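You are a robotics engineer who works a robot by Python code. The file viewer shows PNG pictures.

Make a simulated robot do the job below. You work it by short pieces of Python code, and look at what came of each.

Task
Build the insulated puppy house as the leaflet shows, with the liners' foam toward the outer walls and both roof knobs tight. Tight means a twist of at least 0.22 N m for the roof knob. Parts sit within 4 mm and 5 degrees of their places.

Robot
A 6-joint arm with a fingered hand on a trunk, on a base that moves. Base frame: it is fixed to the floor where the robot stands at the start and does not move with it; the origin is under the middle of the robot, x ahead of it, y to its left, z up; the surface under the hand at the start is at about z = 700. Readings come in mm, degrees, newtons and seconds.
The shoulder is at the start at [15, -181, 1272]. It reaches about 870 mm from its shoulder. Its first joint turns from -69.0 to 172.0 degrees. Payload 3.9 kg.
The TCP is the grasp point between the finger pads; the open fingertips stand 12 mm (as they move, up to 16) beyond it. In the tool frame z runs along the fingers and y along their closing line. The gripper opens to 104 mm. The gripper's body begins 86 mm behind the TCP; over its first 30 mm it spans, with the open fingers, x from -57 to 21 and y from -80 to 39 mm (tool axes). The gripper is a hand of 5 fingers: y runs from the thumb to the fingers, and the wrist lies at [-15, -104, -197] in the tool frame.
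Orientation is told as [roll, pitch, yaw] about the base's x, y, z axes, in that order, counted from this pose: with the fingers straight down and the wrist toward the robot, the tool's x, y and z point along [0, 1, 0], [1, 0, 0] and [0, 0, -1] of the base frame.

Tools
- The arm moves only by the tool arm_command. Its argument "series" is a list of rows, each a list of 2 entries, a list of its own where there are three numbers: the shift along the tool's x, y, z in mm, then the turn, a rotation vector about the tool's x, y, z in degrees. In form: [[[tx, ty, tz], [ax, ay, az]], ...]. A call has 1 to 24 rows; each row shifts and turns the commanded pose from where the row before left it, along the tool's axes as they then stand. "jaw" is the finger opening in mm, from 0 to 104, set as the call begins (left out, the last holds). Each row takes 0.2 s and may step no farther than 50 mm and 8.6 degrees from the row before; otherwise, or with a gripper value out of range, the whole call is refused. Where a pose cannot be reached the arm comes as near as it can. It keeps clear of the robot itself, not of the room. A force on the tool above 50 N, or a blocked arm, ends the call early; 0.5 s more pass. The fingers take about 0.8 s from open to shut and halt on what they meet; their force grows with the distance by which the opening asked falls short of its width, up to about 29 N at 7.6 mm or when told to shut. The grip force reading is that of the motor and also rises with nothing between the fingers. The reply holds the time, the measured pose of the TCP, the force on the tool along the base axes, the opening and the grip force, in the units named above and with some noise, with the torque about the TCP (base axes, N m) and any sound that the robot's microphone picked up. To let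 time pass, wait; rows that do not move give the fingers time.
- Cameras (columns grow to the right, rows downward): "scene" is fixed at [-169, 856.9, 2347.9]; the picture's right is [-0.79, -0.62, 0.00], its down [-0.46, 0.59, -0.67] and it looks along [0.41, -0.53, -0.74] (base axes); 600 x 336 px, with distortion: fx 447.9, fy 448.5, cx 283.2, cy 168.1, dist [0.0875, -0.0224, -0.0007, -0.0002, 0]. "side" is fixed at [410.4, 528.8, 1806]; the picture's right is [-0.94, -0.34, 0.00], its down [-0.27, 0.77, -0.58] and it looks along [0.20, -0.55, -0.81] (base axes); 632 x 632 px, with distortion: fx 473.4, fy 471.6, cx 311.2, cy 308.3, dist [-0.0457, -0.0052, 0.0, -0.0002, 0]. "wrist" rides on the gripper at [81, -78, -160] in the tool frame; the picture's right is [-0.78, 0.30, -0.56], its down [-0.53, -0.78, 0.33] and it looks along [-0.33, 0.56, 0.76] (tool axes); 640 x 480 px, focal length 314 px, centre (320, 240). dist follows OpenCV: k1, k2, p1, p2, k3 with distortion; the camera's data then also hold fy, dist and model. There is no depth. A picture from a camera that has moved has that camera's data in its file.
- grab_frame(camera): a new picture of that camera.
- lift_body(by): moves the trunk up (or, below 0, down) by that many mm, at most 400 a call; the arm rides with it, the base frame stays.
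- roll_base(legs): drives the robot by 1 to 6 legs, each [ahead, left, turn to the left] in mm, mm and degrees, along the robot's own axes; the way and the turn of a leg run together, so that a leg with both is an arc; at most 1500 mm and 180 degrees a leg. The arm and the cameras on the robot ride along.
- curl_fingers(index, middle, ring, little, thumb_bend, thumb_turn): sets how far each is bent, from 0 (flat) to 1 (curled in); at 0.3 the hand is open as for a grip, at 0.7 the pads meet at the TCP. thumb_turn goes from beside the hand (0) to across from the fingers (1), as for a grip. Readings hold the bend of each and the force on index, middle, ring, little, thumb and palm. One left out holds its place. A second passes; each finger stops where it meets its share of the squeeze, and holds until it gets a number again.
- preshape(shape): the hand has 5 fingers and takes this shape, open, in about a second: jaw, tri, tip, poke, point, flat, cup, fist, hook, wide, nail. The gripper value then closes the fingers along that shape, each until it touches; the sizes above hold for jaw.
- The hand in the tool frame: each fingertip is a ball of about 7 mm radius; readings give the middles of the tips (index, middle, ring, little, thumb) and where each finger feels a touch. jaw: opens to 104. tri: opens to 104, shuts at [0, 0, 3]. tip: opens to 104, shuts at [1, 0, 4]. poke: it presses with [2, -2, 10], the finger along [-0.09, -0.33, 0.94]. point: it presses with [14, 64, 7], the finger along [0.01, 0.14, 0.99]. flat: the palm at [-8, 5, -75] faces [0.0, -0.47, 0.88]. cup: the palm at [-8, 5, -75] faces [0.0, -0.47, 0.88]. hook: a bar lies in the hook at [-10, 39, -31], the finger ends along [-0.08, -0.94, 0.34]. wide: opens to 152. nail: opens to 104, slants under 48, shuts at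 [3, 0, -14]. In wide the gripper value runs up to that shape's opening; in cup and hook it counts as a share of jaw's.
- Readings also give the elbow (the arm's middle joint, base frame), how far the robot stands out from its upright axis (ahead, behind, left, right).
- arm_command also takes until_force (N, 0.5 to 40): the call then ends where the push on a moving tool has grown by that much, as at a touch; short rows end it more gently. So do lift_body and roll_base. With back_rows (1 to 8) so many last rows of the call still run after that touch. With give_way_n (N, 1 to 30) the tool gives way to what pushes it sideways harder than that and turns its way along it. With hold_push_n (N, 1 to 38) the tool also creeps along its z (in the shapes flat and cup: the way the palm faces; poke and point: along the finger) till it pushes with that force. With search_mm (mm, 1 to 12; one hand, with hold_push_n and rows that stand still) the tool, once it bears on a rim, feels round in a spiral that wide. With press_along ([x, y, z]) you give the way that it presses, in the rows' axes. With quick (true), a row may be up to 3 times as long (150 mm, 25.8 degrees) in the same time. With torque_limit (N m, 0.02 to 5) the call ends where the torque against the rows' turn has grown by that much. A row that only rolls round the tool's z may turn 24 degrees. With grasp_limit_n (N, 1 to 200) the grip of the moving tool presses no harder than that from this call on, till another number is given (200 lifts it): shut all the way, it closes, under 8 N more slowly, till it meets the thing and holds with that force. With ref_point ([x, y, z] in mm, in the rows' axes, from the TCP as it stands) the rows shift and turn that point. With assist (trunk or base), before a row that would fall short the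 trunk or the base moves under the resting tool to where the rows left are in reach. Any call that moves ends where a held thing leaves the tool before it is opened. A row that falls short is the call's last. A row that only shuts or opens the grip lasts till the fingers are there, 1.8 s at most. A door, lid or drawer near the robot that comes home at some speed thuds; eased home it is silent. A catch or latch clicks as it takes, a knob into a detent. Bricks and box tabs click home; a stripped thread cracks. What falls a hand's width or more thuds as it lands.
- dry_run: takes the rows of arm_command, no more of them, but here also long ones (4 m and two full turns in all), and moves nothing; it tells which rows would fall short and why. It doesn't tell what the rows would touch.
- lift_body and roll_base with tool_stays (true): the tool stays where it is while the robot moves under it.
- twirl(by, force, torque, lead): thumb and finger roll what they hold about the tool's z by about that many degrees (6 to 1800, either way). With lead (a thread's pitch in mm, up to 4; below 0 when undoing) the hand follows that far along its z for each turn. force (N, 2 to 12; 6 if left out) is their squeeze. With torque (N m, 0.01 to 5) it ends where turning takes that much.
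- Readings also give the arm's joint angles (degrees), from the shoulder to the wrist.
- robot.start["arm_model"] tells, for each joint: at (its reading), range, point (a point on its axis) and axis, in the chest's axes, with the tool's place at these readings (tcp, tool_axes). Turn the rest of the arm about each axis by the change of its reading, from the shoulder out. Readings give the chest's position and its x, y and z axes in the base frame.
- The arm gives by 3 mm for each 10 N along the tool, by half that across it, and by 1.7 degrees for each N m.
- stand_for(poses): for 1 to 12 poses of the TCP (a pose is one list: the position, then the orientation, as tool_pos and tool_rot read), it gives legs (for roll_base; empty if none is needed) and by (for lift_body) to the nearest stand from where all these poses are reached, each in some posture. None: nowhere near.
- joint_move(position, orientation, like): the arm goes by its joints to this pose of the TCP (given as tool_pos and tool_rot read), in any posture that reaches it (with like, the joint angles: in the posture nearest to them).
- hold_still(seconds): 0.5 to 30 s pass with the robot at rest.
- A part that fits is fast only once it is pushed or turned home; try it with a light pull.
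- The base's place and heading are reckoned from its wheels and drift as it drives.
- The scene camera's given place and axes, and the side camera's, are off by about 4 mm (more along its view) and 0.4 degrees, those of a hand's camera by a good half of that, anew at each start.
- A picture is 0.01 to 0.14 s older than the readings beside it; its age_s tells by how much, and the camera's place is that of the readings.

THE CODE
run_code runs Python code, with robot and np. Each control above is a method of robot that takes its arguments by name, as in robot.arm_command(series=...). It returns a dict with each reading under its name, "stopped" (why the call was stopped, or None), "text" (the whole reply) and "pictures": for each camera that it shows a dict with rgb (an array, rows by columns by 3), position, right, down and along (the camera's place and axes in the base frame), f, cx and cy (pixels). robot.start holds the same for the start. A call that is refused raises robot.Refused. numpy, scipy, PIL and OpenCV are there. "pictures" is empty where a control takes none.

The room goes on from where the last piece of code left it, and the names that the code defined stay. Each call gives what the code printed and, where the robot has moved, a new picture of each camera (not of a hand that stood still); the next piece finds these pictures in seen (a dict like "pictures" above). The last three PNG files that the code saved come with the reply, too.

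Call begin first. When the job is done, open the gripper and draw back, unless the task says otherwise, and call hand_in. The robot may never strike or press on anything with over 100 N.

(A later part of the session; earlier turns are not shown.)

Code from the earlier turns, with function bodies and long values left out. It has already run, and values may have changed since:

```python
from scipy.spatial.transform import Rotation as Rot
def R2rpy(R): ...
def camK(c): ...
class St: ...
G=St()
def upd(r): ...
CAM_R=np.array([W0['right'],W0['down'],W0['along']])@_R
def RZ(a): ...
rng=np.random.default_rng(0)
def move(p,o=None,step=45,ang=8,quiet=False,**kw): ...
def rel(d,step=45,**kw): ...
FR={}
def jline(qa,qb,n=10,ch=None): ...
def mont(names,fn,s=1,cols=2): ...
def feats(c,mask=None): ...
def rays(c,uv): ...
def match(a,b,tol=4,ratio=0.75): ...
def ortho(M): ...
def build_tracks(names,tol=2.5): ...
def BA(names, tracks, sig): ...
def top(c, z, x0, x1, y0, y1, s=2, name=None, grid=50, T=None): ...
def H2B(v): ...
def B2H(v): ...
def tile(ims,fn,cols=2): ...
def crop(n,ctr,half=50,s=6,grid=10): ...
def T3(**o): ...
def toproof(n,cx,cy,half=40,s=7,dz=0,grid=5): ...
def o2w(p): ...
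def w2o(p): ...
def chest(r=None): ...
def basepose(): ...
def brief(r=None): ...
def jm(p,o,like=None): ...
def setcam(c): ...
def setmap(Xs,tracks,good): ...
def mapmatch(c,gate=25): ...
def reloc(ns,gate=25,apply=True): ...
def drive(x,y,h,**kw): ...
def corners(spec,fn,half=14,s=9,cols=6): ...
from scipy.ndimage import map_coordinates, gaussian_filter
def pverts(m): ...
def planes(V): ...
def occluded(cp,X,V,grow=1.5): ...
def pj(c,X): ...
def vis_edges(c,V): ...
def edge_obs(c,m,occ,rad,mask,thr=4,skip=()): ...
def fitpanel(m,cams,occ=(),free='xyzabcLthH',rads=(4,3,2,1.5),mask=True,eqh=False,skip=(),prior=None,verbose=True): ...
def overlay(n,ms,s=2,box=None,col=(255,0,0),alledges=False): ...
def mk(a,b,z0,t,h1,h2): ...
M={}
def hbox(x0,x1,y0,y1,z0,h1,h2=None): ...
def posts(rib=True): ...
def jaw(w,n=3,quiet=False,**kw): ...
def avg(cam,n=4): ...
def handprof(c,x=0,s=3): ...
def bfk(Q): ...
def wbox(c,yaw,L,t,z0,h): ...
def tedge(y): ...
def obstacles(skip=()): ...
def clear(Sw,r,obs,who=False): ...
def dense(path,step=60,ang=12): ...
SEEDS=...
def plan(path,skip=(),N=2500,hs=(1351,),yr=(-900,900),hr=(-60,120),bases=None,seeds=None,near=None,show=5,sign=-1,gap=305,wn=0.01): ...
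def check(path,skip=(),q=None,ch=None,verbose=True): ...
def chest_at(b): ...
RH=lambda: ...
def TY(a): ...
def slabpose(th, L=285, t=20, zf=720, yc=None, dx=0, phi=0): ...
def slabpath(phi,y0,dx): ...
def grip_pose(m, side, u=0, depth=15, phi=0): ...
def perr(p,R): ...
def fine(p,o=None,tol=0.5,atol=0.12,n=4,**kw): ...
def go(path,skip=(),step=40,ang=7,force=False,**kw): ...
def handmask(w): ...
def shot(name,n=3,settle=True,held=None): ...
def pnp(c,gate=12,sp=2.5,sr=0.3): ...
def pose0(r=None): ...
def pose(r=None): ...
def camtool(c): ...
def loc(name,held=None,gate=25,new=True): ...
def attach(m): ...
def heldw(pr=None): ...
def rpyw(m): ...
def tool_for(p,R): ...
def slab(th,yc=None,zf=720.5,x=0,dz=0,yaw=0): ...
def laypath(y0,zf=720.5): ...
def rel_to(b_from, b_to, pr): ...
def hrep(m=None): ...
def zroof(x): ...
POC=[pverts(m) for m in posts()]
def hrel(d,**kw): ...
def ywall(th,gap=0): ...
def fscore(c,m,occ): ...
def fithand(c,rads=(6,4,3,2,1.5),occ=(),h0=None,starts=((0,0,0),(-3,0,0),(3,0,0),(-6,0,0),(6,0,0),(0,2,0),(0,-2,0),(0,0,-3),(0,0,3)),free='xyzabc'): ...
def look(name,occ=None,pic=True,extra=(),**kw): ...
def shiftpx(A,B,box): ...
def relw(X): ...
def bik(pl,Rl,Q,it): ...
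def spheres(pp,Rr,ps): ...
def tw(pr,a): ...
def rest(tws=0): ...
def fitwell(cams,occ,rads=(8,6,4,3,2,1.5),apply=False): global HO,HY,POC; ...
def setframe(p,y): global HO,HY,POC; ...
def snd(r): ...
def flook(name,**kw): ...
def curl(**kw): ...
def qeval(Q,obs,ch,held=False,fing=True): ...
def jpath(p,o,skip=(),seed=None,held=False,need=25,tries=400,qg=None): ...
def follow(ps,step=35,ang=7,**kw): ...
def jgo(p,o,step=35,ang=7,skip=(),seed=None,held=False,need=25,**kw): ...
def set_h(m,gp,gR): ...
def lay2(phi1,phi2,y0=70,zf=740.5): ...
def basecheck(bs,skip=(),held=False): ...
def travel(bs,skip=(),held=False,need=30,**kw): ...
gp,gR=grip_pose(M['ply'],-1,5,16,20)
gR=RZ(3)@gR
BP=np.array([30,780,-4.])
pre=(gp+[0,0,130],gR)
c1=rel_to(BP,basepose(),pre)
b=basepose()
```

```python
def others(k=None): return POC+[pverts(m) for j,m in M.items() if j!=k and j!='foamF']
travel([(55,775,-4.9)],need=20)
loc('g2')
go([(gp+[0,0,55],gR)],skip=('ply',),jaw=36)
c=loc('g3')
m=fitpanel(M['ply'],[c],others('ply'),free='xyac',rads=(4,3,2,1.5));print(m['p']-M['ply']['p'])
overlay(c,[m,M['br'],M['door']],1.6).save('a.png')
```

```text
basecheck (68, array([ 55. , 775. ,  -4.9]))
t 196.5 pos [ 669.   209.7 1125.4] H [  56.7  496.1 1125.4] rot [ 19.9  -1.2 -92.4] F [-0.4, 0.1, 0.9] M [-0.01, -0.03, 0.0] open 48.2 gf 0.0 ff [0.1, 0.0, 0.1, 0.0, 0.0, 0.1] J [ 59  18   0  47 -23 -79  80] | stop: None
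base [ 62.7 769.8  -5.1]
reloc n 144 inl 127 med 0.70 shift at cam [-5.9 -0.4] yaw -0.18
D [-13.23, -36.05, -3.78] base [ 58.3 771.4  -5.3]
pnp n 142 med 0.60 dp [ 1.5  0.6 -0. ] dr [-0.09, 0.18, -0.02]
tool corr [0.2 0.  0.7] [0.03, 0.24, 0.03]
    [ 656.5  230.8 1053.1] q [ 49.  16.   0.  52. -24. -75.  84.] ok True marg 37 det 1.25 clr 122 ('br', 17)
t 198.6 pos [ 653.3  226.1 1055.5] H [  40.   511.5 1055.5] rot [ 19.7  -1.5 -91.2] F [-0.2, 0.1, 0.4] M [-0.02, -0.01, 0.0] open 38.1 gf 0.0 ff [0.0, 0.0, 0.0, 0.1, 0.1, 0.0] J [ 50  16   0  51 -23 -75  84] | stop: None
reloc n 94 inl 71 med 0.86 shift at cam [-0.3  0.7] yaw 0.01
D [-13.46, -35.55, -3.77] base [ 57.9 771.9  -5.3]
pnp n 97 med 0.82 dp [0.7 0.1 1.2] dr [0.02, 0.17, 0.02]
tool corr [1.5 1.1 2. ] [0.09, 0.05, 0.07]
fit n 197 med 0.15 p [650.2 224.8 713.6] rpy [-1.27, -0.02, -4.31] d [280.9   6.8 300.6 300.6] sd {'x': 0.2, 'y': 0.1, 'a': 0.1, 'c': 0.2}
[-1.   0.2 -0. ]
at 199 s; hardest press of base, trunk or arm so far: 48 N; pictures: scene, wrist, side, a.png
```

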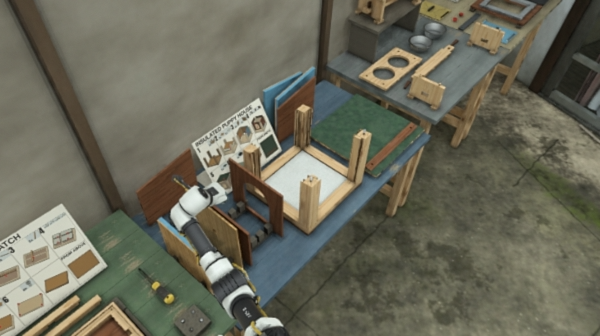

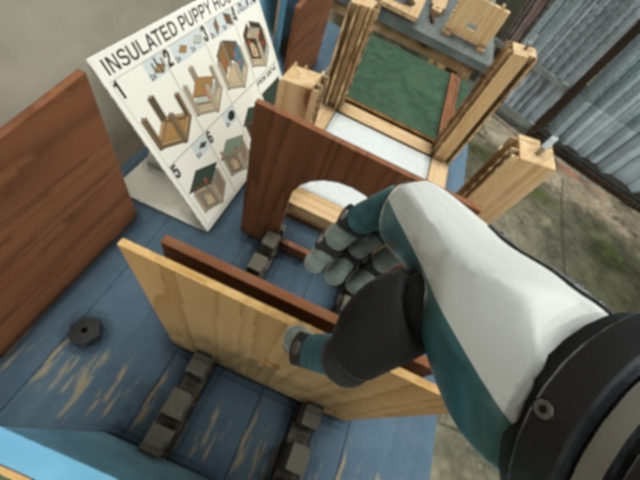

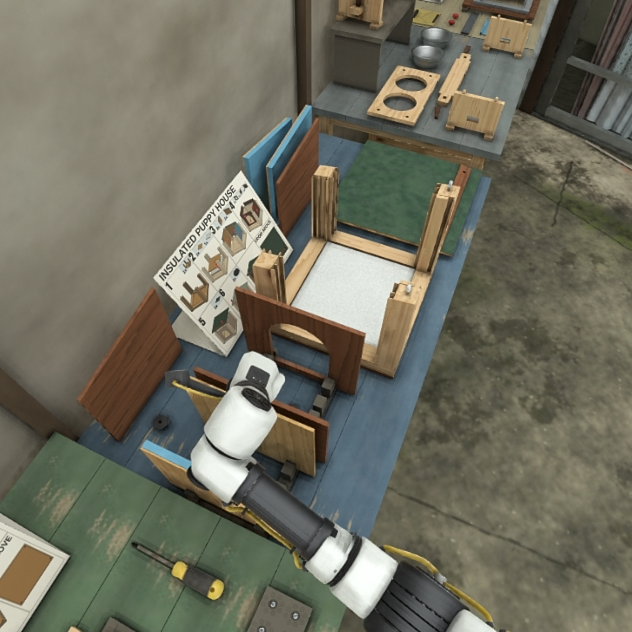

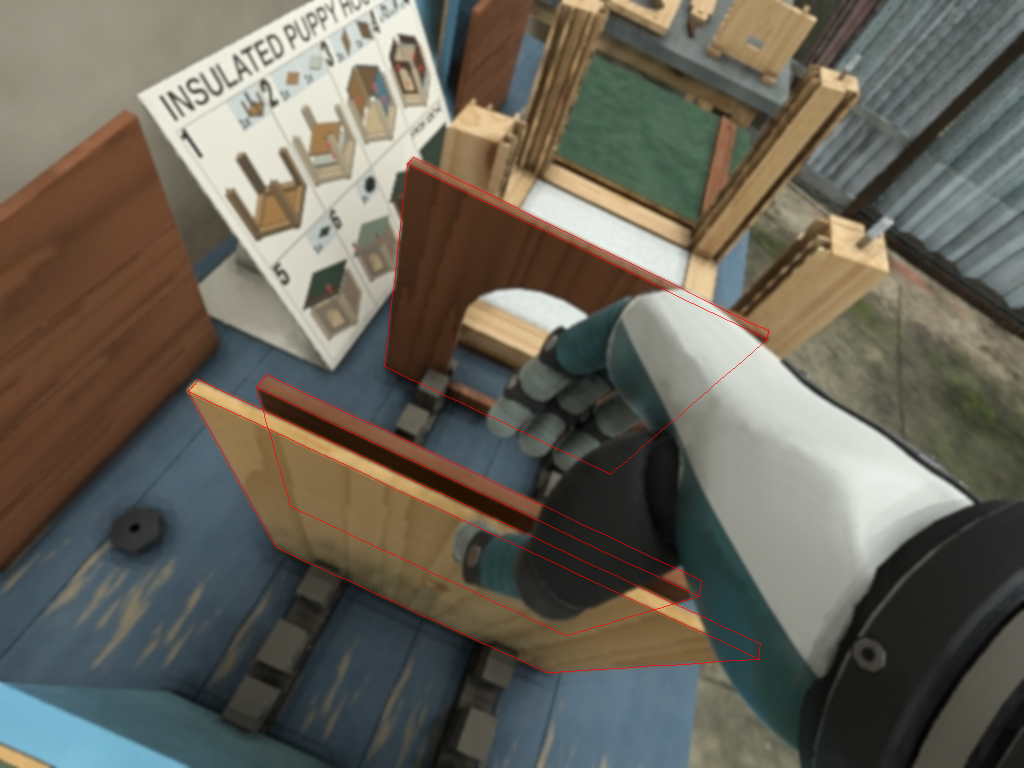

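```python
def pick(key,gp,gR,w0,lift_=60,limit=200,pre=30):
    fine(gp+[0,0,pre],gR,n=2,tol=1,atol=.4)
    r=move(gp,gR,step=10,until_force=3)
    if r['stopped']: raise RuntimeError('touch on the way down')
    fine(gp,gR,n=2,tol=0.8,atol=.5)
    if G.r['opening']>w0+4: jaw(w0,2,quiet=True)
    r=jaw(0,6,grasp_limit_n=limit);print(r['fingertips'])
    attach(M[key])
gp,gR=grip_pose(m,-1,4,18,20);gR=RZ(3)@gR;gp=gp-1.5*m['R'][:,1]
M['ply']=m;M['ply']['d']=np.array([280.4,6.3,300.3,300.3])
pick('ply',gp,gR,18)
ply0=M.pop('ply')
r=rel([0,0,15],step=5,until_force=8)
r=rel([0,0,45],step=10,until_force=8)
m=look('g4',occ=others())
```

```text
fine err [-1.1 -0.6 -0.7] [-0.25, 0.13, -0.21] F [-0.1, -0.5, 0.2]
t 202.4 pos [654.8 230.2 994.6] H [ 41.2 515.6 994.6] rot [ 20.2  -1.6 -91.7] F [0.2, 0.6, -0.5] M [-0.01, -0.02, -0.01] open 37.7 gf 0.0 ff [0.0, 0.1, 0.0, 0.0, 0.0, 0.1] J [ 48  15   0  42 -26 -66  90] | stop: None
fine err [ 0.2  1.6 -0.2] [-0.06, -0.27, -0.1] F [-0.4, -1.1, 0.1]
t 207.0 pos [654.4 227.6 996.3] H [ 41.  513.  996.3] rot [ 19.7  -1.3 -91. ] F [0.9, 0.0, -0.6] M [-0.08, -0.04, 0.12] open 0.0 gf 29.6 ff [13.8, 8.0, 4.4, 1.5, 27.0, 0.0] J [ 48  16   0  42 -25 -66  88] | stop: None
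[[6.4, 6.1, 2.5], [-11.7, 4.7, 3.5], [-27.7, 3.6, 0.1], [-41.8, 3.2, -11.8], [0.1, -8.5, 3.6]]
t 208.1 pos [ 655.1  227.7 1011.4] H [  41.7  513.2 1011.4] rot [ 19.6  -1.3 -91.2] F [0.9, 0.5, -2.7] M [-0.05, 0.01, 0.19] open 0.0 gf 28.9 ff [13.2, 7.6, 4.4, 1.8, 26.7, 0.0] J [ 48  16   0  45 -24 -68  87] | stop: None
t 210.4 pos [ 652.4  228.  1055. ] H [  38.9  513.3 1055. ] rot [ 19.7  -1.3 -91.7] F [-0.1, -0.3, -2.0] M [0.01, -0.05, 0.01] open 0.0 gf 28.6 ff [16.0, 7.3, 3.5, 0.1, 26.7, 0.0] J [ 50  16   0  51 -23 -75  84] | stop: None
reloc n 107 inl 81 med 0.78 shift at cam [1.1 0.7] yaw 0.05
D [-12.1, -35.45, -3.72] base [ 58.5 772.1  -5.2]
pnp n 109 med 0.81 dp [ 0.2  0.3 -0.1] dr [-0.03, 0.03, -0.02]
tool corr [ 1.6 -0.9  1.2] [0.04, 0.05, -0.01]
scores [18, 72, 62, 61, 48, 54, 27, 69, 19]
in hand: TCP in panel [ -3.6   8.  311.8] turn since last (panel axes) [-0.12, -3.38, -2.68] bottom shift [ 25.7 -12.5 -28.3]
held: bottom ends [-78.3 504.4 734.8] [201.  485.7 751.7] top ends [ -95.9  512.7 1034.4] [ 183.4  494.  1051.4] rpy(H) [-1.37, -3.47, -3.83]
at 211 s; hardest press of base, trunk or arm so far: 48 N; pictures: scene, wrist, side, a.png
```

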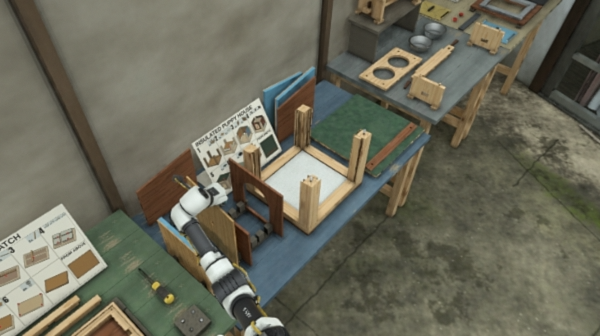

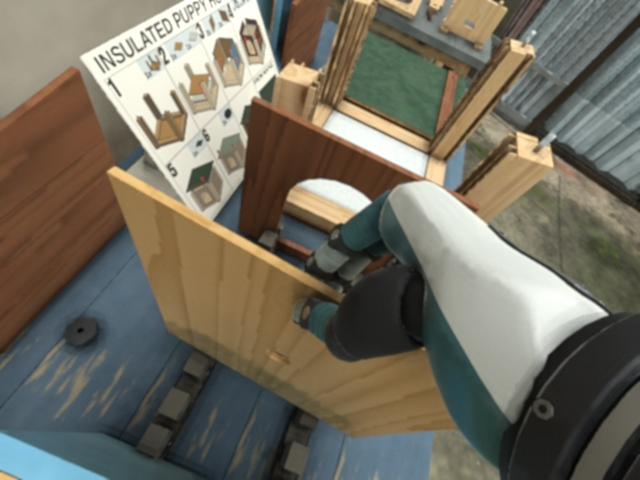

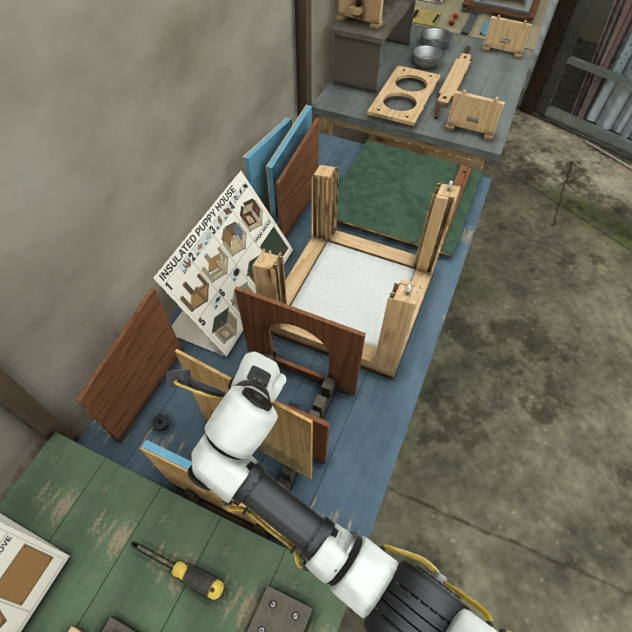

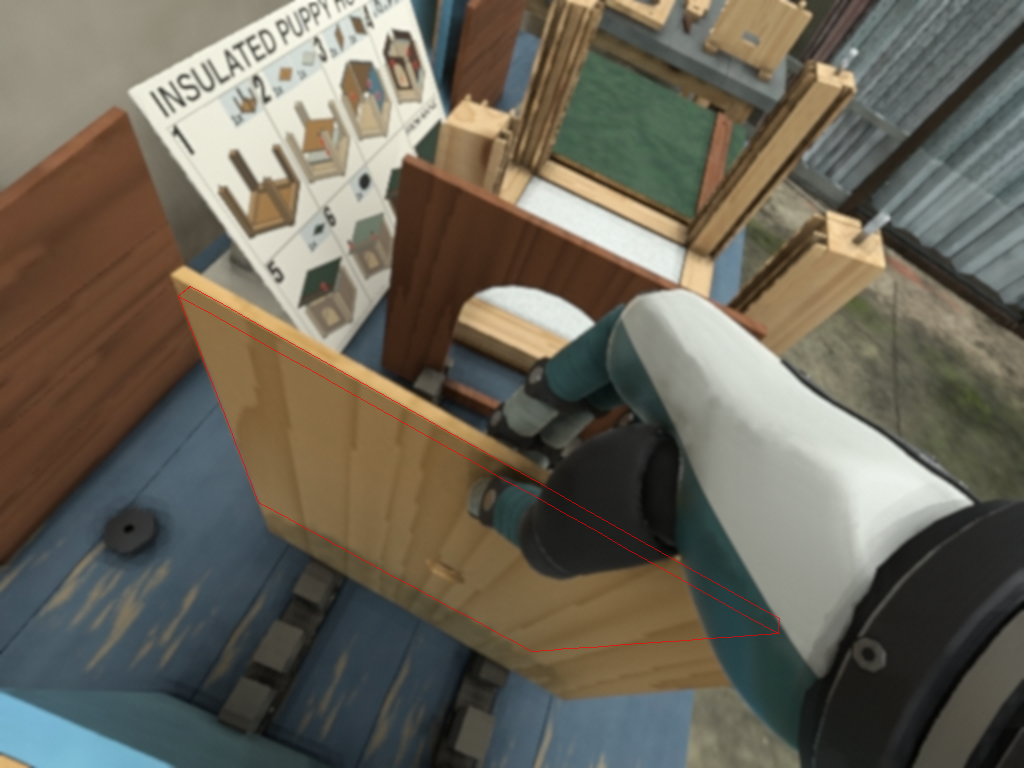

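```python
def grads(c):
    if 'gx' not in c:
        sm=gaussian_filter(c['rgb'].astype(np.float32),(1.5,1.5,0));c['gy'],c['gx']=np.gradient(sm,axis=(0,1))
    return c['gx'],c['gy']
def gsearch(c,m0,piv,rs=((-10,10,1),(-5,5,1),(-10,10,1)),top=6,occ=()):
    gx,gy=grads(c);V=pverts(m0);X=[];T=[]
    for e,nf in vis_edges(c,V):
        a,b=V[e[0]],V[e[1]];Ln=np.linalg.norm(b-a)
        if Ln<40: continue
        s=np.linspace(.03,.97,24);X.append(a+s[:,None]*(b-a));T.append(np.tile((b-a)/Ln,(24,1)))
    X=np.concatenate(X);T=np.concatenate(T);K,_,Rc,cp=camK(c)
    k=np.ones(len(X),bool)
    for o in occ: k&=~occluded(cp,X,o)
    X=X[k];T=T[k]
    A=np.stack(np.meshgrid(*[np.arange(a,b+1e-6,s) for a,b,s in rs],indexing='ij'),-1).reshape(-1,3)
    Rw=m0['R']@Rot.from_rotvec(np.radians(A)).as_matrix()@m0['R'].T
    Y=(np.einsum('nij,kj->nki',Rw,X-piv)+piv-cp)@Rc.T;Y2=Y+np.einsum('nij,kj->nki',Rw,T)@Rc.T
    uv=313.6*Y[...,:2]/Y[...,2:]+[319.5,239.5];t=313.6*Y2[...,:2]/Y2[...,2:]+[319.5,239.5]-uv;t/=np.linalg.norm(t,axis=2,keepdims=True)
    u=np.clip(uv[...,0].round(),0,639).astype(int);v=np.clip(uv[...,1].round(),0,479).astype(int)
    ok=(uv[...,0]>1)&(uv[...,0]<638)&(uv[...,1]>1)&(uv[...,1]<478)&(c['mask'][v,u]>0)
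    gn=np.linalg.norm(gx[v,u]*t[...,1:]-gy[v,u]*t[...,:1],axis=2);gt=np.linalg.norm(gx[v,u]*t[...,:1]+gy[v,u]*t[...,1:],axis=2)
    sc=(np.clip(gn-2*gt,0,10)*ok).sum(1)
    out=[]
    for i in np.argsort(-sc):
        if all(np.abs(A[i]-o).max()>1.5 for o in out): out.append(A[i])
        if len(out)>=top:break
    return out
_fithand=fithand
def fithand(c,occ=(),h0=None,rs=((-10,10,1),(-5,5,1),(-10,10,1)),**kw):
    p,R=camtool(c);h0=h0 or G.h
    m0={'p':p+R@h0['p'],'R':R@h0['R'],'d':h0['d'].copy()}
    st=[np.zeros(3)]+gsearch(c,m0,p+R@[0,0,3],rs,occ=occ)
    return _fithand(c,rads=(4,3,2,1.5),occ=occ,h0=h0,starts=st)
gp_,gR_=gp,gR
set_h(ply0,gp,gR)
m=fithand(FR['g4'],occ=others());hrep(m)
overlay('g4',[m],1.6).save('a.png')
```

```text
scores [69, 148, 149, 149, 84, 85, 102]
in hand: TCP in panel [  2.8  -1.1 281.6] turn since last (panel axes) [2.95, 0.46, -4.85] bottom shift [-0.3 14.4  1.5]
held: bottom ends [-104.9  535.3  774.3] [174.1 507.  770.8] top ends [-102.   526.9 1074.5] [ 177.   498.7 1071. ] rpy(H) [1.53, 0.71, -5.78]
at 211 s; hardest press of base, trunk or arm so far: 48 N; pictures: a.png
```

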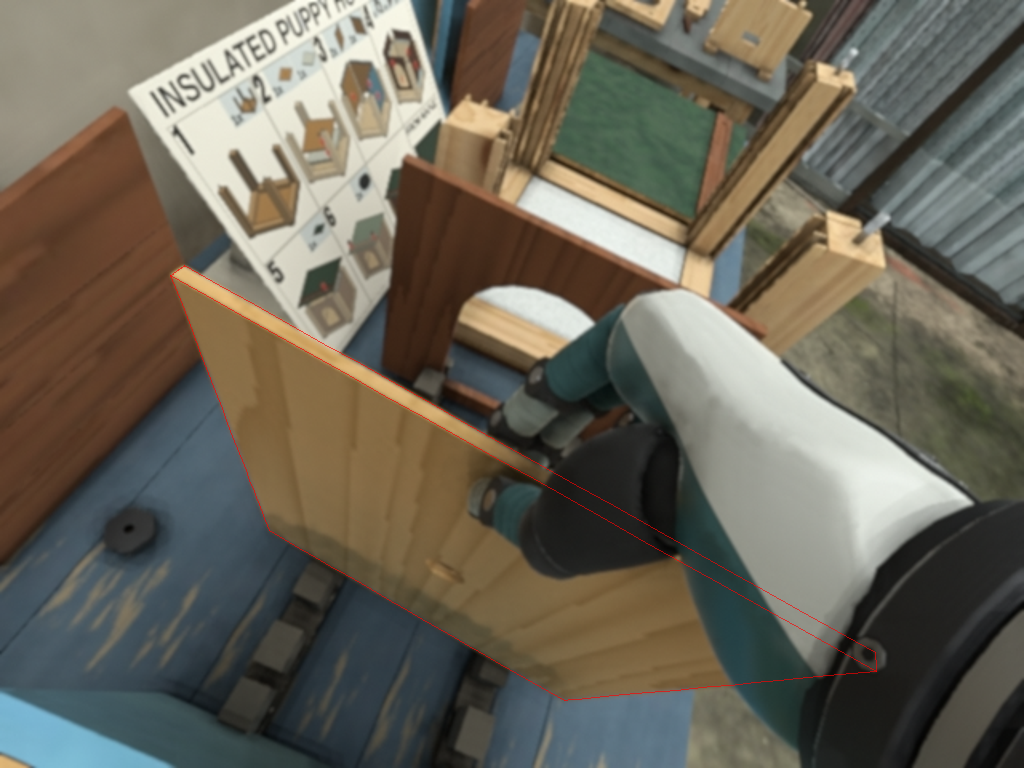

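```python
b=basepose()
travel([(-470,b[1]+25,b[2])],held=True,need=10)
bs=np.c_[rng.uniform(-160,10,12000),rng.uniform(-560,-250,12000),rng.uniform(25,70,12000),np.full(12000,1351)]
res=plan(lay2(20,4),skip=('sill','foamF'),bases=bs,show=4,seeds=SEEDS[[1,3]])
```

```text
basecheck (10, array([-168. ,  782.8,   -5.2]))
t 214.7 pos [ 126.2  252.6 1052.6] H [-487.7  503.  1052.6] rot [ 19.8  -1.4 -91.8] F [0.0, 0.1, -2.6] M [-0.01, 0.0, 0.01] open 0.4 gf 28.8 ff [15.6, 8.9, 3.0, 0.1, 27.5, 0.0] J [ 50  16   0  51 -23 -75  84] | stop: None
base [-469.3  800.1   -5. ]
 base [-126. -421.   53. 1351.] marg 11 det 0.26 clr 11 q0 [ 34.  19.   0.  78. -23. -94.  92.] q1 [ 14.  45.   0.  33.  96. -52.  80.]
 base [-119. -407.   51. 1351.] marg 10 det 0.32 clr 11 q0 [ 33.  18.   0.  80. -23. -94.  91.] q1 [ 12.  45.   0.  37.  96. -52.  81.]
 base [-105. -403.   49. 1351.] marg 9 det 0.47 clr 10 q0 [ 33.  14.   0.  82. -26. -94.  89.] q1 [  9.  44.   0.  45.  93. -51.  85.]
 base [-111. -395.   50. 1351.] marg 9 det 0.39 clr 11 q0 [ 31.  18.   0.  83. -23. -95.  90.] q1 [  9.  46.   0.  40.  97. -52.  82.]
at 215 s; hardest press of base, trunk or arm so far: 48 N; pictures: scene, wrist, side
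```

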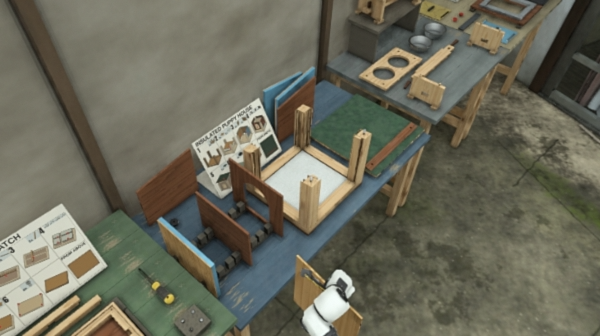

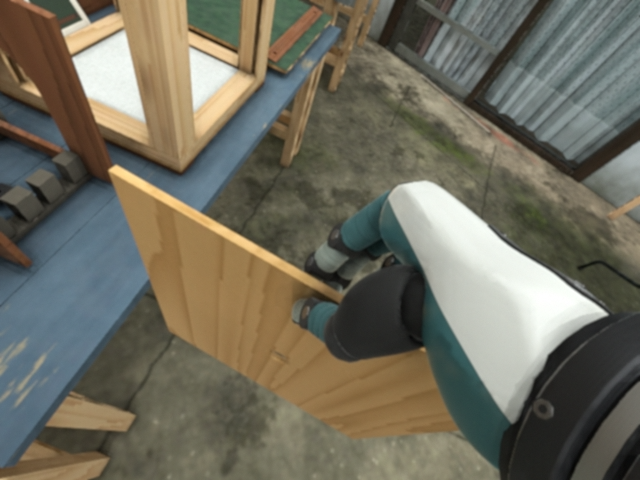

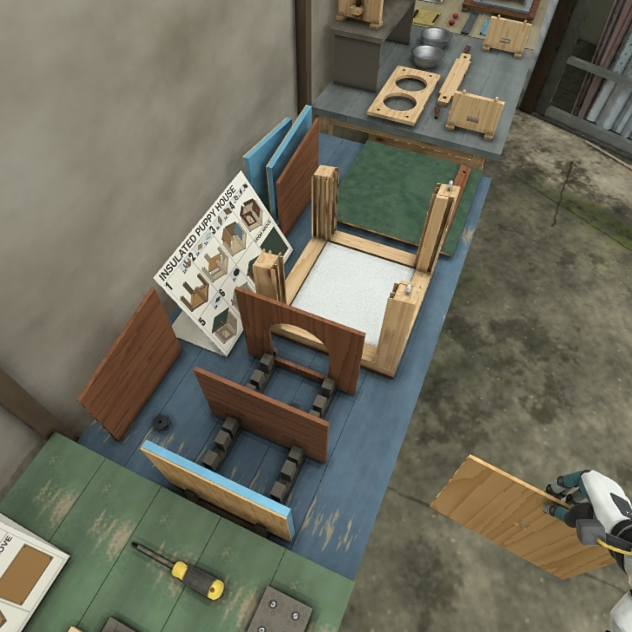

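```python
BS=np.array([-108,-410,49.5])
carry=slab(90,10,740.5,dz=32,yaw=35)
travel([(-560,700,-5)],held=True)
c1=rel_to(BS,basepose(),carry)
go([c1],step=25,ang=5)
travel([(-570,-395,basepose()[2]),(-570,-395,49.5)],held=True)
c=loc('g5',held=heldw(),gate=60)
m=fithand(c,occ=others());hrep(m);overlay(c,[m]+posts(False),1.6).save('a.png')
```

```text
basecheck (109, array([-469.3,  800.1,   -5. ]))
t 216.8 pos [  31.5  154.2 1055.9] H [-575.7  398.5 1055.9] rot [ 19.8  -1.4 -91.9] F [0.6, 0.8, -2.5] M [-0.05, -0.02, 0.01] open 0.4 gf 28.4 ff [15.9, 8.7, 3.0, 0.1, 27.6, 0.0] J [ 50  16   0  48 -23 -74  84] | stop: None
base [-559.4  699.2   -5.1]
    [ -43.3  217.8 1054.1] q [ 36.  10.   0.  75. -34. -95.  94.] ok True marg 20 det 1.42 clr 455 ('post1', 17)
t 219.1 pos [ -44.5  218.5 1051.1] H [-655.8  457.6 1051.1] rot [  20.3   -3.  -105.8] F [1.3, 1.1, -3.3] M [-0.03, -0.03, -0.03] open 0.5 gf 29.3 ff [15.9, 8.8, 3.1, 0.0, 27.7, 0.0] J [ 36  11   0  74 -33 -94  94] | stop: None
basecheck (71, array([-570. , -395. ,   29.3]))
t 226.6 pos [ -53.9 -877.4 1049.1] H [-592.5 -636.5 1049.1] rot [  20.2   -3.1 -105.3] F [0.0, 0.1, -2.5] M [0.02, 0.02, -0.02] open 0.5 gf 28.9 ff [15.9, 8.5, 2.4, 0.1, 26.7, 0.0] J [ 35  10   0  76 -33 -95  94] | stop: None
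base [-575.  -397.5   -4.7]
t 229.8 pos [ 124.  -252.2 1049.3] H [-456.4   -0.9 1049.3] rot [ 20.2  -3.1 -51. ] F [0.5, 0.3, -3.0] M [-0.01, -0.02, 0.0] open 0.5 gf 28.8 ff [15.7, 8.5, 2.3, 0.0, 26.5, 0.0] J [ 35  10   0  76 -33 -95  94] | stop: None
base [-571.5 -396.4   49.3]
reloc n 60 inl 50 med 0.43 shift at cam [-0.5 -5. ] yaw -1.91
D [-7.93, -37.34, -5.63] base [-579.  -379.5   47.4]
pnp n 57 med 0.39 dp [0.1 1.  0.2] dr [-0.05, 0.01, -0.04]
tool corr [0.1 0.1 0.2] [-0.1, 0.13, 0.0]
scores [125, 155, 156, 155, 155, 125, 81]
in hand: TCP in panel [  2.8  -1.5 281.3] turn since last (panel axes) [0.96, -0.51, -1.35] bottom shift [2.6 5.2 0.4]
held: bottom ends [-582.4  -75.6  767.2] [-343.3   70.8  769.1] top ends [-581.6  -80.8 1067.5] [-342.5   65.6 1069.4] rpy(H) [0.92, -0.4, 31.48]
at 230 s; hardest press of base, trunk or arm so far: 48 N; pictures: scene, wrist, side, a.png
```

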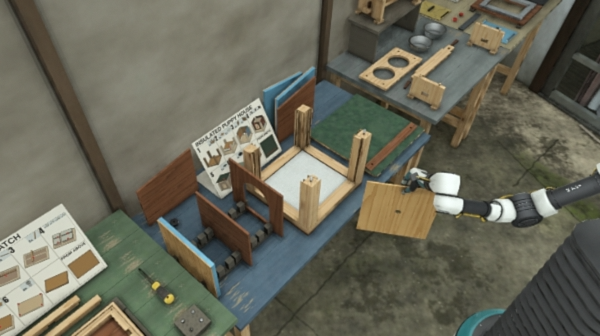

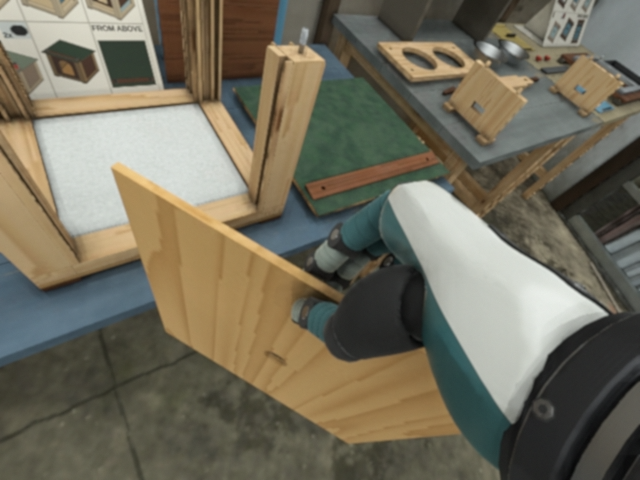

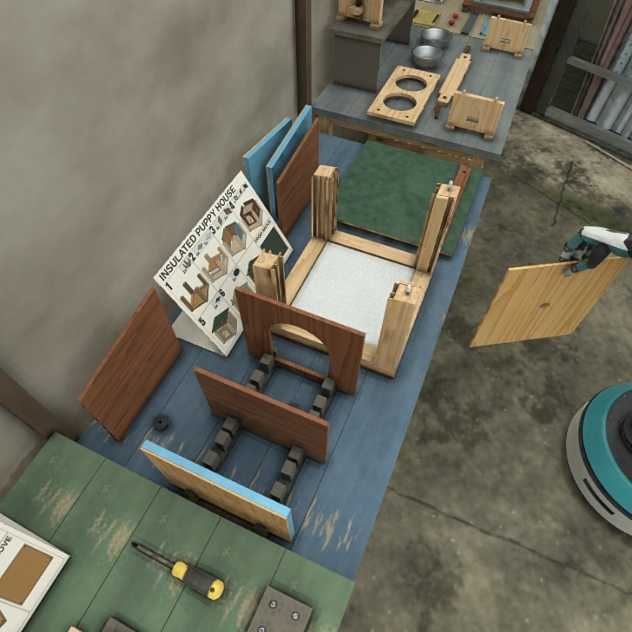

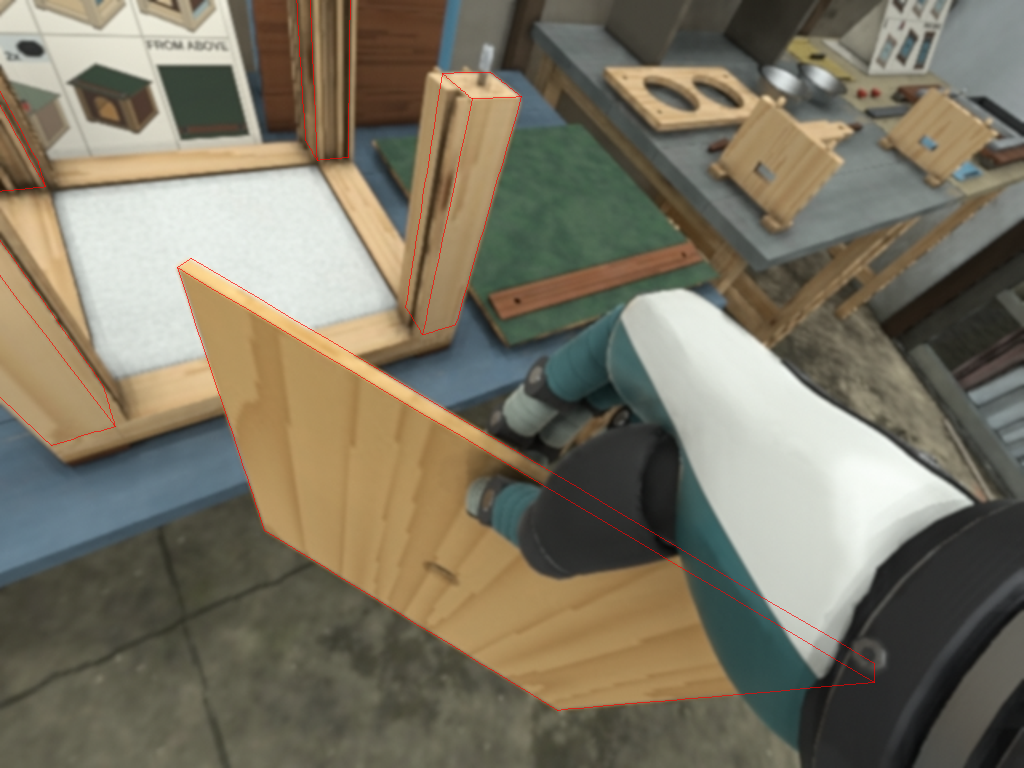

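```python
b=basepose()
travel([(b[0],b[1],49.5)],held=True)
travel([tuple(BS)],held=True,need=8,skip=('foamF',),until_force=5)
m=look('g6',occ=others(),pic=False)
ZF=740.5
go([slab(88,35,ZF,dz=26,yaw=18),slab(85,70,ZF,dz=16)],skip=('sill','foamF'),step=12,ang=3)
m=look('g7',occ=others(),extra=[hbox(-142,142,-152,152,746,746.1)])
fitwell(['g7'],[pverts(m)],rads=(3,2,1.5))
check(lay2(20,4)[2:],skip=('sill','foamF'))
```

```text
basecheck (96, array([-579. , -379.5,   47.4]))
t 231.8 pos [ 116.4 -232.6 1048.4] H [-465.3   18.2 1048.4] rot [ 20.2  -3.  -50.8] F [0.8, 0.5, -3.4] M [-0.03, -0.07, 0.02] open 0.0 gf 28.7 ff [16.8, 6.6, 3.0, 0.0, 26.1, 0.0] J [ 35  10   0  76 -33 -95  94] | stop: None
base [-581.2 -376.    49.9]
basecheck (16, array([-108. , -410. ,   49.5]))
t 242.0 pos [ 592.1 -262.8 1048.1] H [  11.4   19.6 1048.1] rot [ 20.2  -3.  -50.8] F [0.0, -0.7, -2.8] M [-0.02, 0.02, -0.02] open 0.0 gf 29.5 ff [15.4, 7.8, 3.3, 0.1, 26.5, 0.1] J [ 35  10   0  76 -33 -95  94] | stop: None
base [-103.9 -405.8   50.1]
reloc n 244 inl 220 med 0.43 shift at cam [-4.6 -8. ] yaw -0.63
D [-10.95, -39.27, -6.25] base [-111.  -406.8   49.4]
pnp n 241 med 0.39 dp [1.4 0.6 0.9] dr [-0.06, 0.19, -0.04]
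tool corr [0.9 0.8 2. ] [-0.03, 0.16, 0.09]
scores [127, 128, 127, 51, 127, 49, 54]
in hand: TCP in panel [  3.7  -1.1 281.5] turn since last (panel axes) [0.7, -0.87, -0.52] bottom shift [ 3.4  3.  -0.2]
held: bottom ends [-114.   -55.   766.2] [121.7  96.8 771.8] top ends [-114.3  -65.8 1066.3] [ 121.4   86.1 1071.9] rpy(H) [1.7, -1.15, 32.79]
    [ 588.3 -253.2 1047.9] q [  44.    7.    0.   60.  -39. -100.  108.] ok True marg 15 det 1.53 clr 76 ('stud1', 9)
    [ 586.3 -234.4 1037.1] q [  55.    5.    0.   39.  -38. -103.  130.] ok True marg 12 det 1.25 clr 69 ('stud1', 9)
t 246.6 pos [ 587.7 -234.3 1037.8] H [   5.    47.7 1037.8] rot [ 19.2   0.8 -84.3] F [-0.2, 1.3, -3.5] M [-0.05, -0.02, -0.01] open 0.0 gf 28.9 ff [15.7, 7.9, 3.7, 0.1, 27.2, 0.0] J [  56    5    0   38  -37 -103  130] | stop: None
reloc n 140 inl 127 med 0.53 shift at cam [-0.3  0.2] yaw 0.14
D [-11.56, -40.6, -6.11] base [-110.7 -408.3   49.6]
pnp n 137 med 0.35 dp [1.5 0.5 1.3] dr [-0.02, 0.23, -0.07]
tool corr [ 1.  -0.8  1. ] [-0.07, 0.21, 0.06]
scores [102, 102, 102, 70, 118, 62, 75]
in hand: TCP in panel [  3.8  -1.5 281.8] turn since last (panel axes) [-1.57, 0.19, 0.05] bottom shift [-1.  -7.3 -0.2]
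held: bottom ends [-141.3   65.4  756.9] [139.1  65.  754.4] top ends [-138.7   46.5 1056.6] [ 141.7   46.1 1054.1] rpy(H) [3.61, 0.51, -0.08]
fit n 75 med 0.13 p [ 578.8 -280.8  720.7] rpy [0.0, 0.0, -4.13] d [282.9 303.3  26.   26. ] sd {'x': 0.3, 'y': 0.1, 'c': 0.3}
frame shift (H) [-0.8  0.8] yaw change -0.33
    [ 586.1 -239.7 1020.9] q [  52.    6.    0.   44.  -35. -102.  130.] ok True marg 13 det 1.32 clr 59 ('stud1', 9)
    [ 582.9 -287.3 1009. ] q [  38.   13.    0.   70.  -20. -106.  129.] ok True marg 9 det 1.42 clr 74 ('stud1', 9)
    [ 581.3 -311.2  985.4] q [  27.   21.    0.   83.   -3. -102.  136.] ok True marg 11 det 1.22 clr 35 ('stud-1', 5)
    [ 581.6 -306.9  963.6] q [ 22.  23.   0.  85.   5. -94. 141.] ok True marg 17 det 1.17 clr 17 ('stud-1', 5)
    [ 580.6 -321.7  951. ] q [ 26.  30.   0.  79.  23. -98. 131.] ok True marg 17 det 1.09 clr 14 ('stud-1', 5)
    [ 578.9 -348.5  922.9] q [ 15.  38.   0.  83.  37. -85. 134.] ok True marg 23 det 0.98 clr 20 ('stud-1', 6)
    [ 577.  -376.   882.8] q [  6.  43.   0.  80.  51. -67. 131.] ok True marg 39 det 0.87 clr 16 ('stud-1', 8)
    [ 575.7 -396.   838.4] q [  3.  44.   0.  70.  66. -53. 116.] ok True marg 47 det 0.77 clr 10 ('post0', 8)
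    [ 575.  -407.   795.9] q [ 11.  41.   0.  48.  85. -49.  90.] ok True marg 46 det 0.55 clr 23 ('post0', 9)
    [ 572.3 -447.   795.9] q [  8.  44.   0.  46.  93. -50.  85.] ok True marg 44 det 0.49 clr 34 ('roof', 17)
at 247 s; hardest press of base, trunk or arm so far: 48 N; pictures: scene, wrist, side, a.png
```

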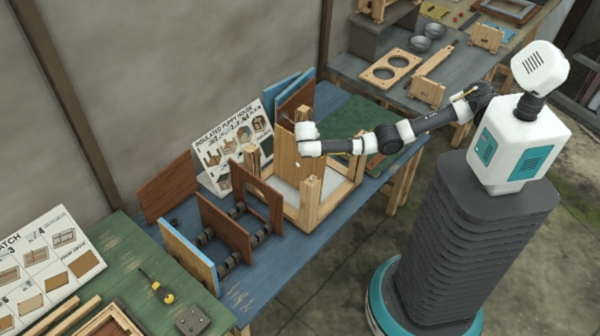

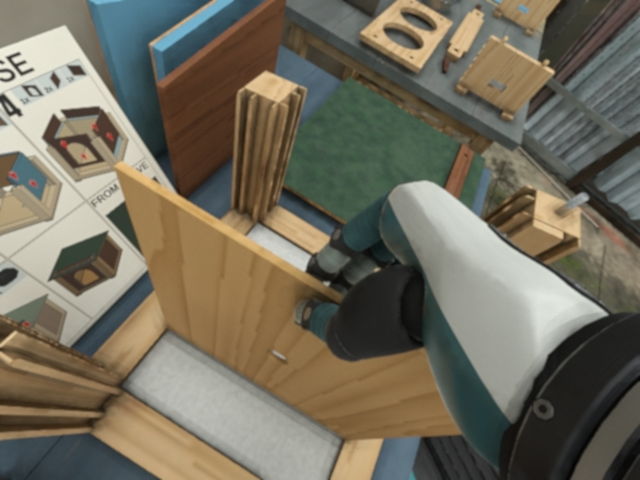

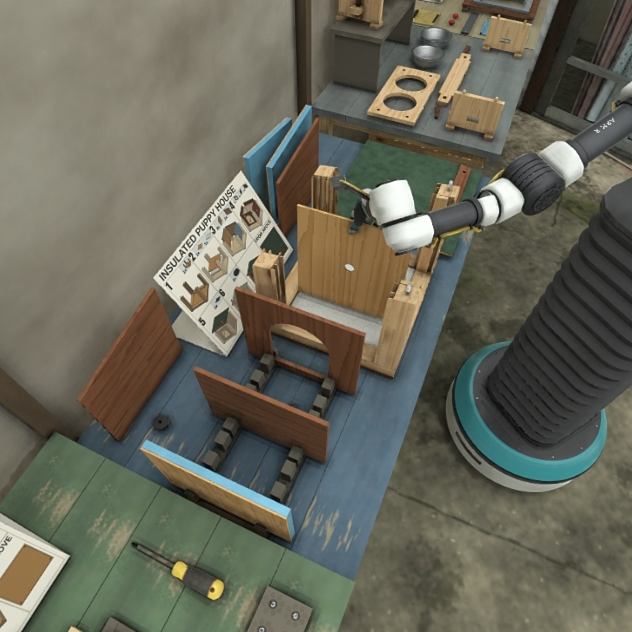

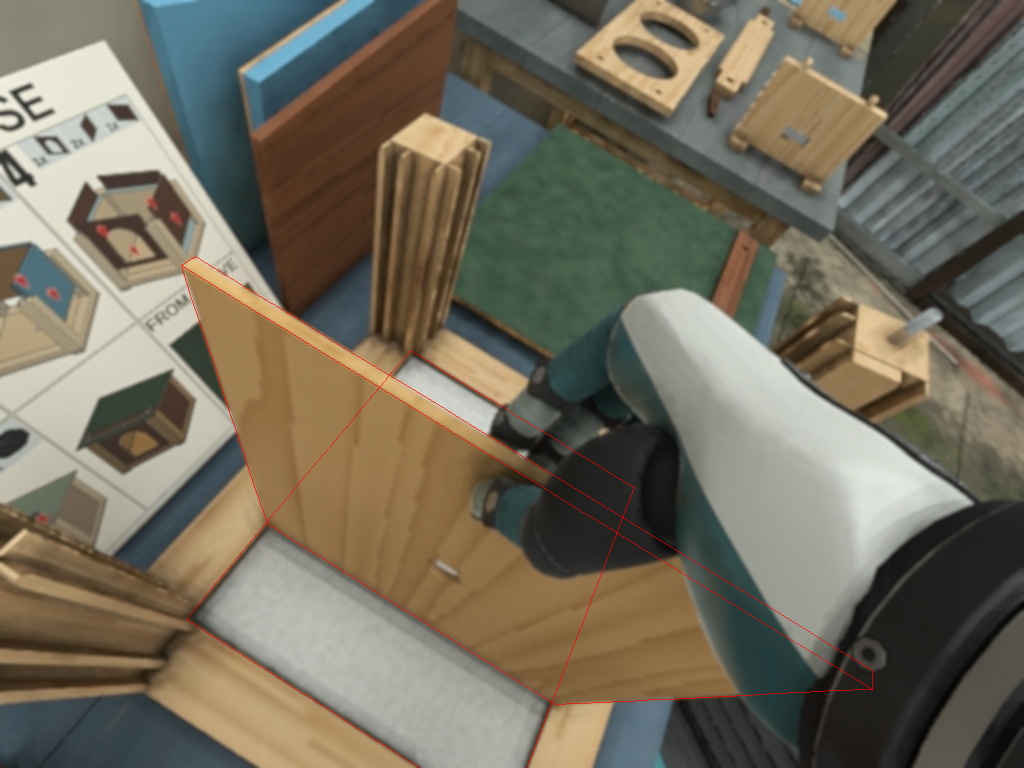

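```python
WELL=lambda: hbox(-142,142,-152,152,746,746.1)
SM=((-3,3,1),(-2,2,1),(-3,3,1))
def wlook(name,rs=SM):
    m=look(name,occ=others(),extra=[WELL()],rs=rs);w=fitwell([name],[pverts(m)],rads=(3,2,1.5))
    d=B2H(m['p'])[0]-B2H(w['p'])[0];print('x off vs seen well %.1f'%d);return m,d
hrel([0.3,0,-7],step=3,until_force=3)
m,d=wlook('g8')
r=hrel([-d*0.8,0,-10],step=2.5,until_force=2)
m,d=wlook('g9')
```

```text
t 248.0 pos [ 587.1 -237.4 1029.4] H [   4.7   44.6 1029.4] rot [ 19.2   0.8 -84.1] F [0.0, 0.1, -1.7] M [-0.06, -0.01, -0.01] open 0.0 gf 29.1 ff [15.7, 7.8, 3.6, 0.0, 27.1, 0.0] J [  55    5    0   37  -37 -102  131] | stop: None
reloc n 140 inl 120 med 0.45 shift at cam [ 0.9 -0.2] yaw -0.01
D [-10.67, -40.77, -6.12] base [-109.8 -408.5   49.6]
pnp n 136 med 0.41 dp [ 0.9 -0.2  1.3] dr [0.06, 0.17, -0.01]
tool corr [1.  0.6 1.5] [-0.03, 0.25, -0.0]
scores [98, 98, 100, 98, 99, 106, 82]
in hand: TCP in panel [  4.4  -1.7 281.1] turn since last (panel axes) [-0.41, 0.16, 0.1] bottom shift [-1.3 -1.8  0.7]
held: bottom ends [-142.6   63.2  751.3] [137.7  63.6 747.8] top ends [-138.9   46.3 1051.1] [ 141.5   46.6 1047.6] rpy(H) [3.23, 0.71, 0.07]
fit n 75 med 0.14 p [ 578.8 -280.8  720.7] rpy [0.0, 0.0, -4.08] d [282.9 303.3  26.   26. ] sd {'x': 0.2, 'y': 0.1, 'c': 0.3}
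frame shift (H) [-0.8  0.8] yaw change -0.28
x off vs seen well -1.7
t 250.0 pos [ 589.6 -234.1 1025.6] H [   6.9   48.1 1025.6] rot [ 19.1   0.8 -84.2] F [0.1, -0.3, -1.8] M [-0.06, -0.02, 0.01] open 0.0 gf 29.4 ff [15.9, 8.0, 3.7, 0.0, 27.6, 0.0] J [  56    5    0   35  -37 -101  132] | stop: stopped in row 5: the force on the tool changed by as much as was asked; the commanded pose now lies on the row's line, as far along as the tool got
   >> stopped in row 5: the force on the tool changed by as much as was asked; the commanded pose now lies on the row's line, as far along as the tool got
reloc n 131 inl 113 med 0.51 shift at cam [-1.2  0.8] yaw 0.00
D [-11.89, -40.01, -6.12] base [-111.1 -407.7   49.6]
pnp n 128 med 0.43 dp [ 2.2 -0.   1.4] dr [0.04, 0.29, -0.06]
tool corr [ 2.3 -0.5  0.9] [-0.04, 0.25, 0.07]
scores [84, 84, 103, 55, 105, 85, 79]
in hand: TCP in panel [  0.9  -0.3 283.5] turn since last (panel axes) [1.15, 0.83, -0.27] bottom shift [-0.7  4.3 -2.3]
held: bottom ends [-142.    69.7  746.2] [138.3  68.9 738.6] top ends [-134.    46.9 1045.5] [ 146.3   46.  1037.9] rpy(H) [4.37, 1.56, -0.17]
fit n 74 med 0.14 p [ 579.  -281.   720.7] rpy [0.0, 0.0, -4.05] d [282.9 303.3  26.   26. ] sd {'x': 0.2, 'y': 0.1, 'c': 0.3}
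frame shift (H) [-0.5  0.6] yaw change -0.25
x off vs seen well -1.3
at 251 s; hardest press of base, trunk or arm so far: 48 N; pictures: scene, wrist, side, a.png
```

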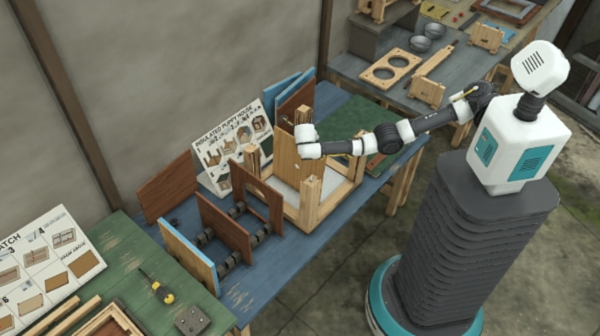

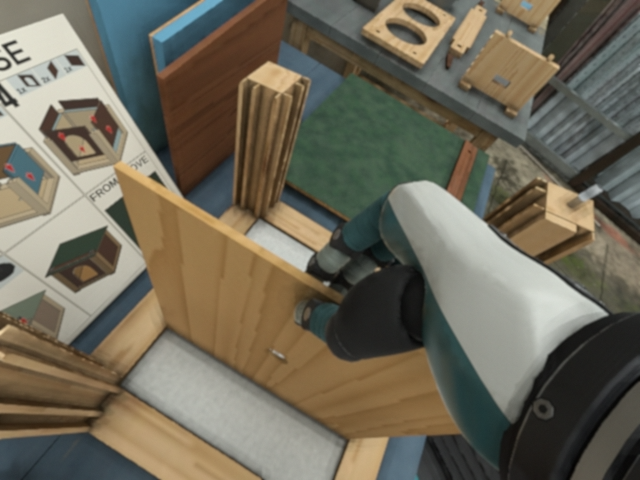

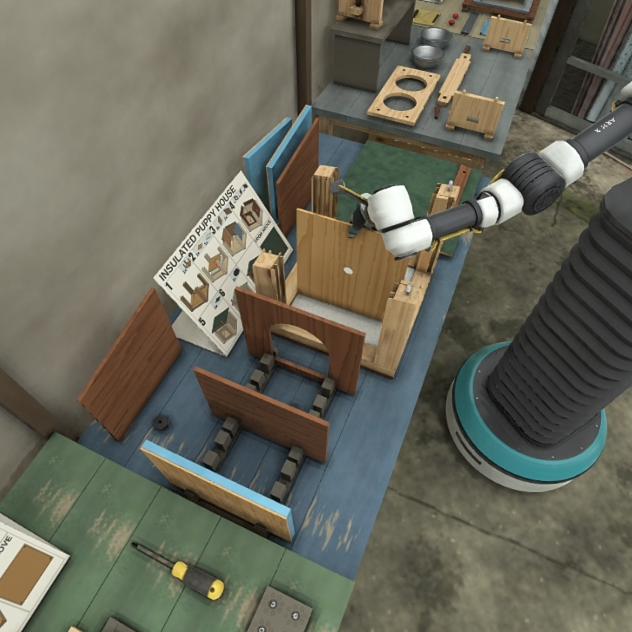

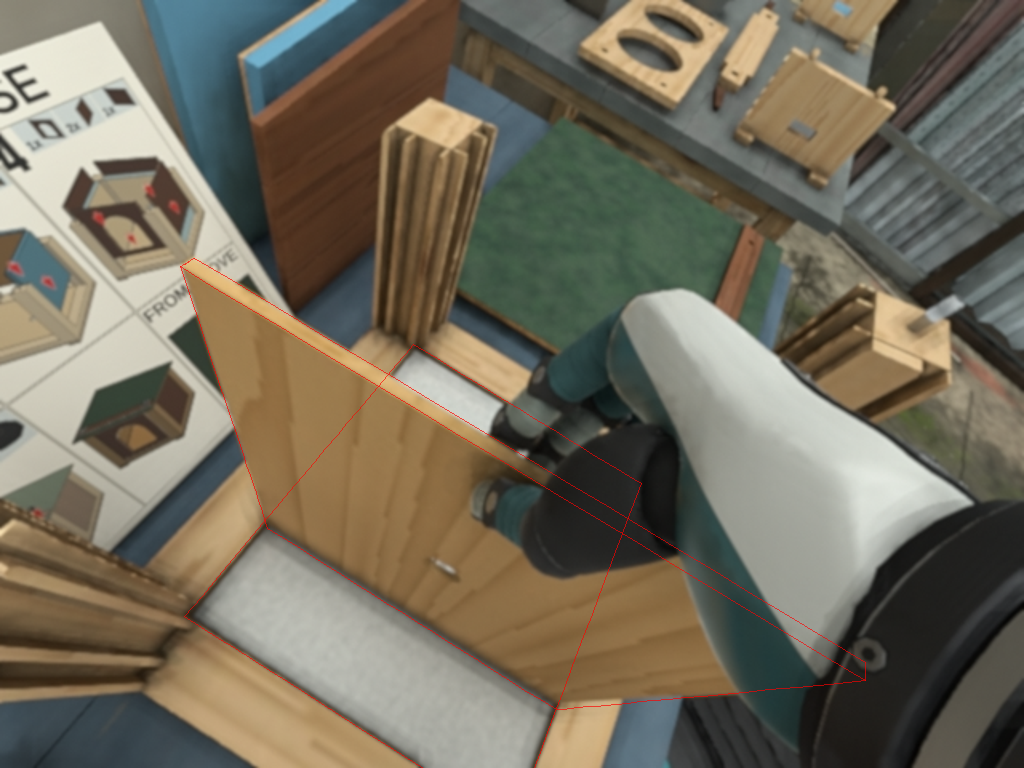

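```python
cs=avg('side',6)
tile([crop('g9',(165,328),30,11,grid=100),crop('g9',(348,442),30,11,grid=100),crop(cs,(298,292),22,15,grid=100),crop(cs,(380,320),22,15,grid=100)],'a.png')
print(upd(robot.hold_still(seconds=1))['wrist_force'],G.r['moment'])
```

```text
[-0.8, -1.5, -3.2] [-0.02, -0.01, 0.0]
at 252 s; hardest press of base, trunk or arm so far: 48 N; pictures: scene, wrist, side, a.png
```

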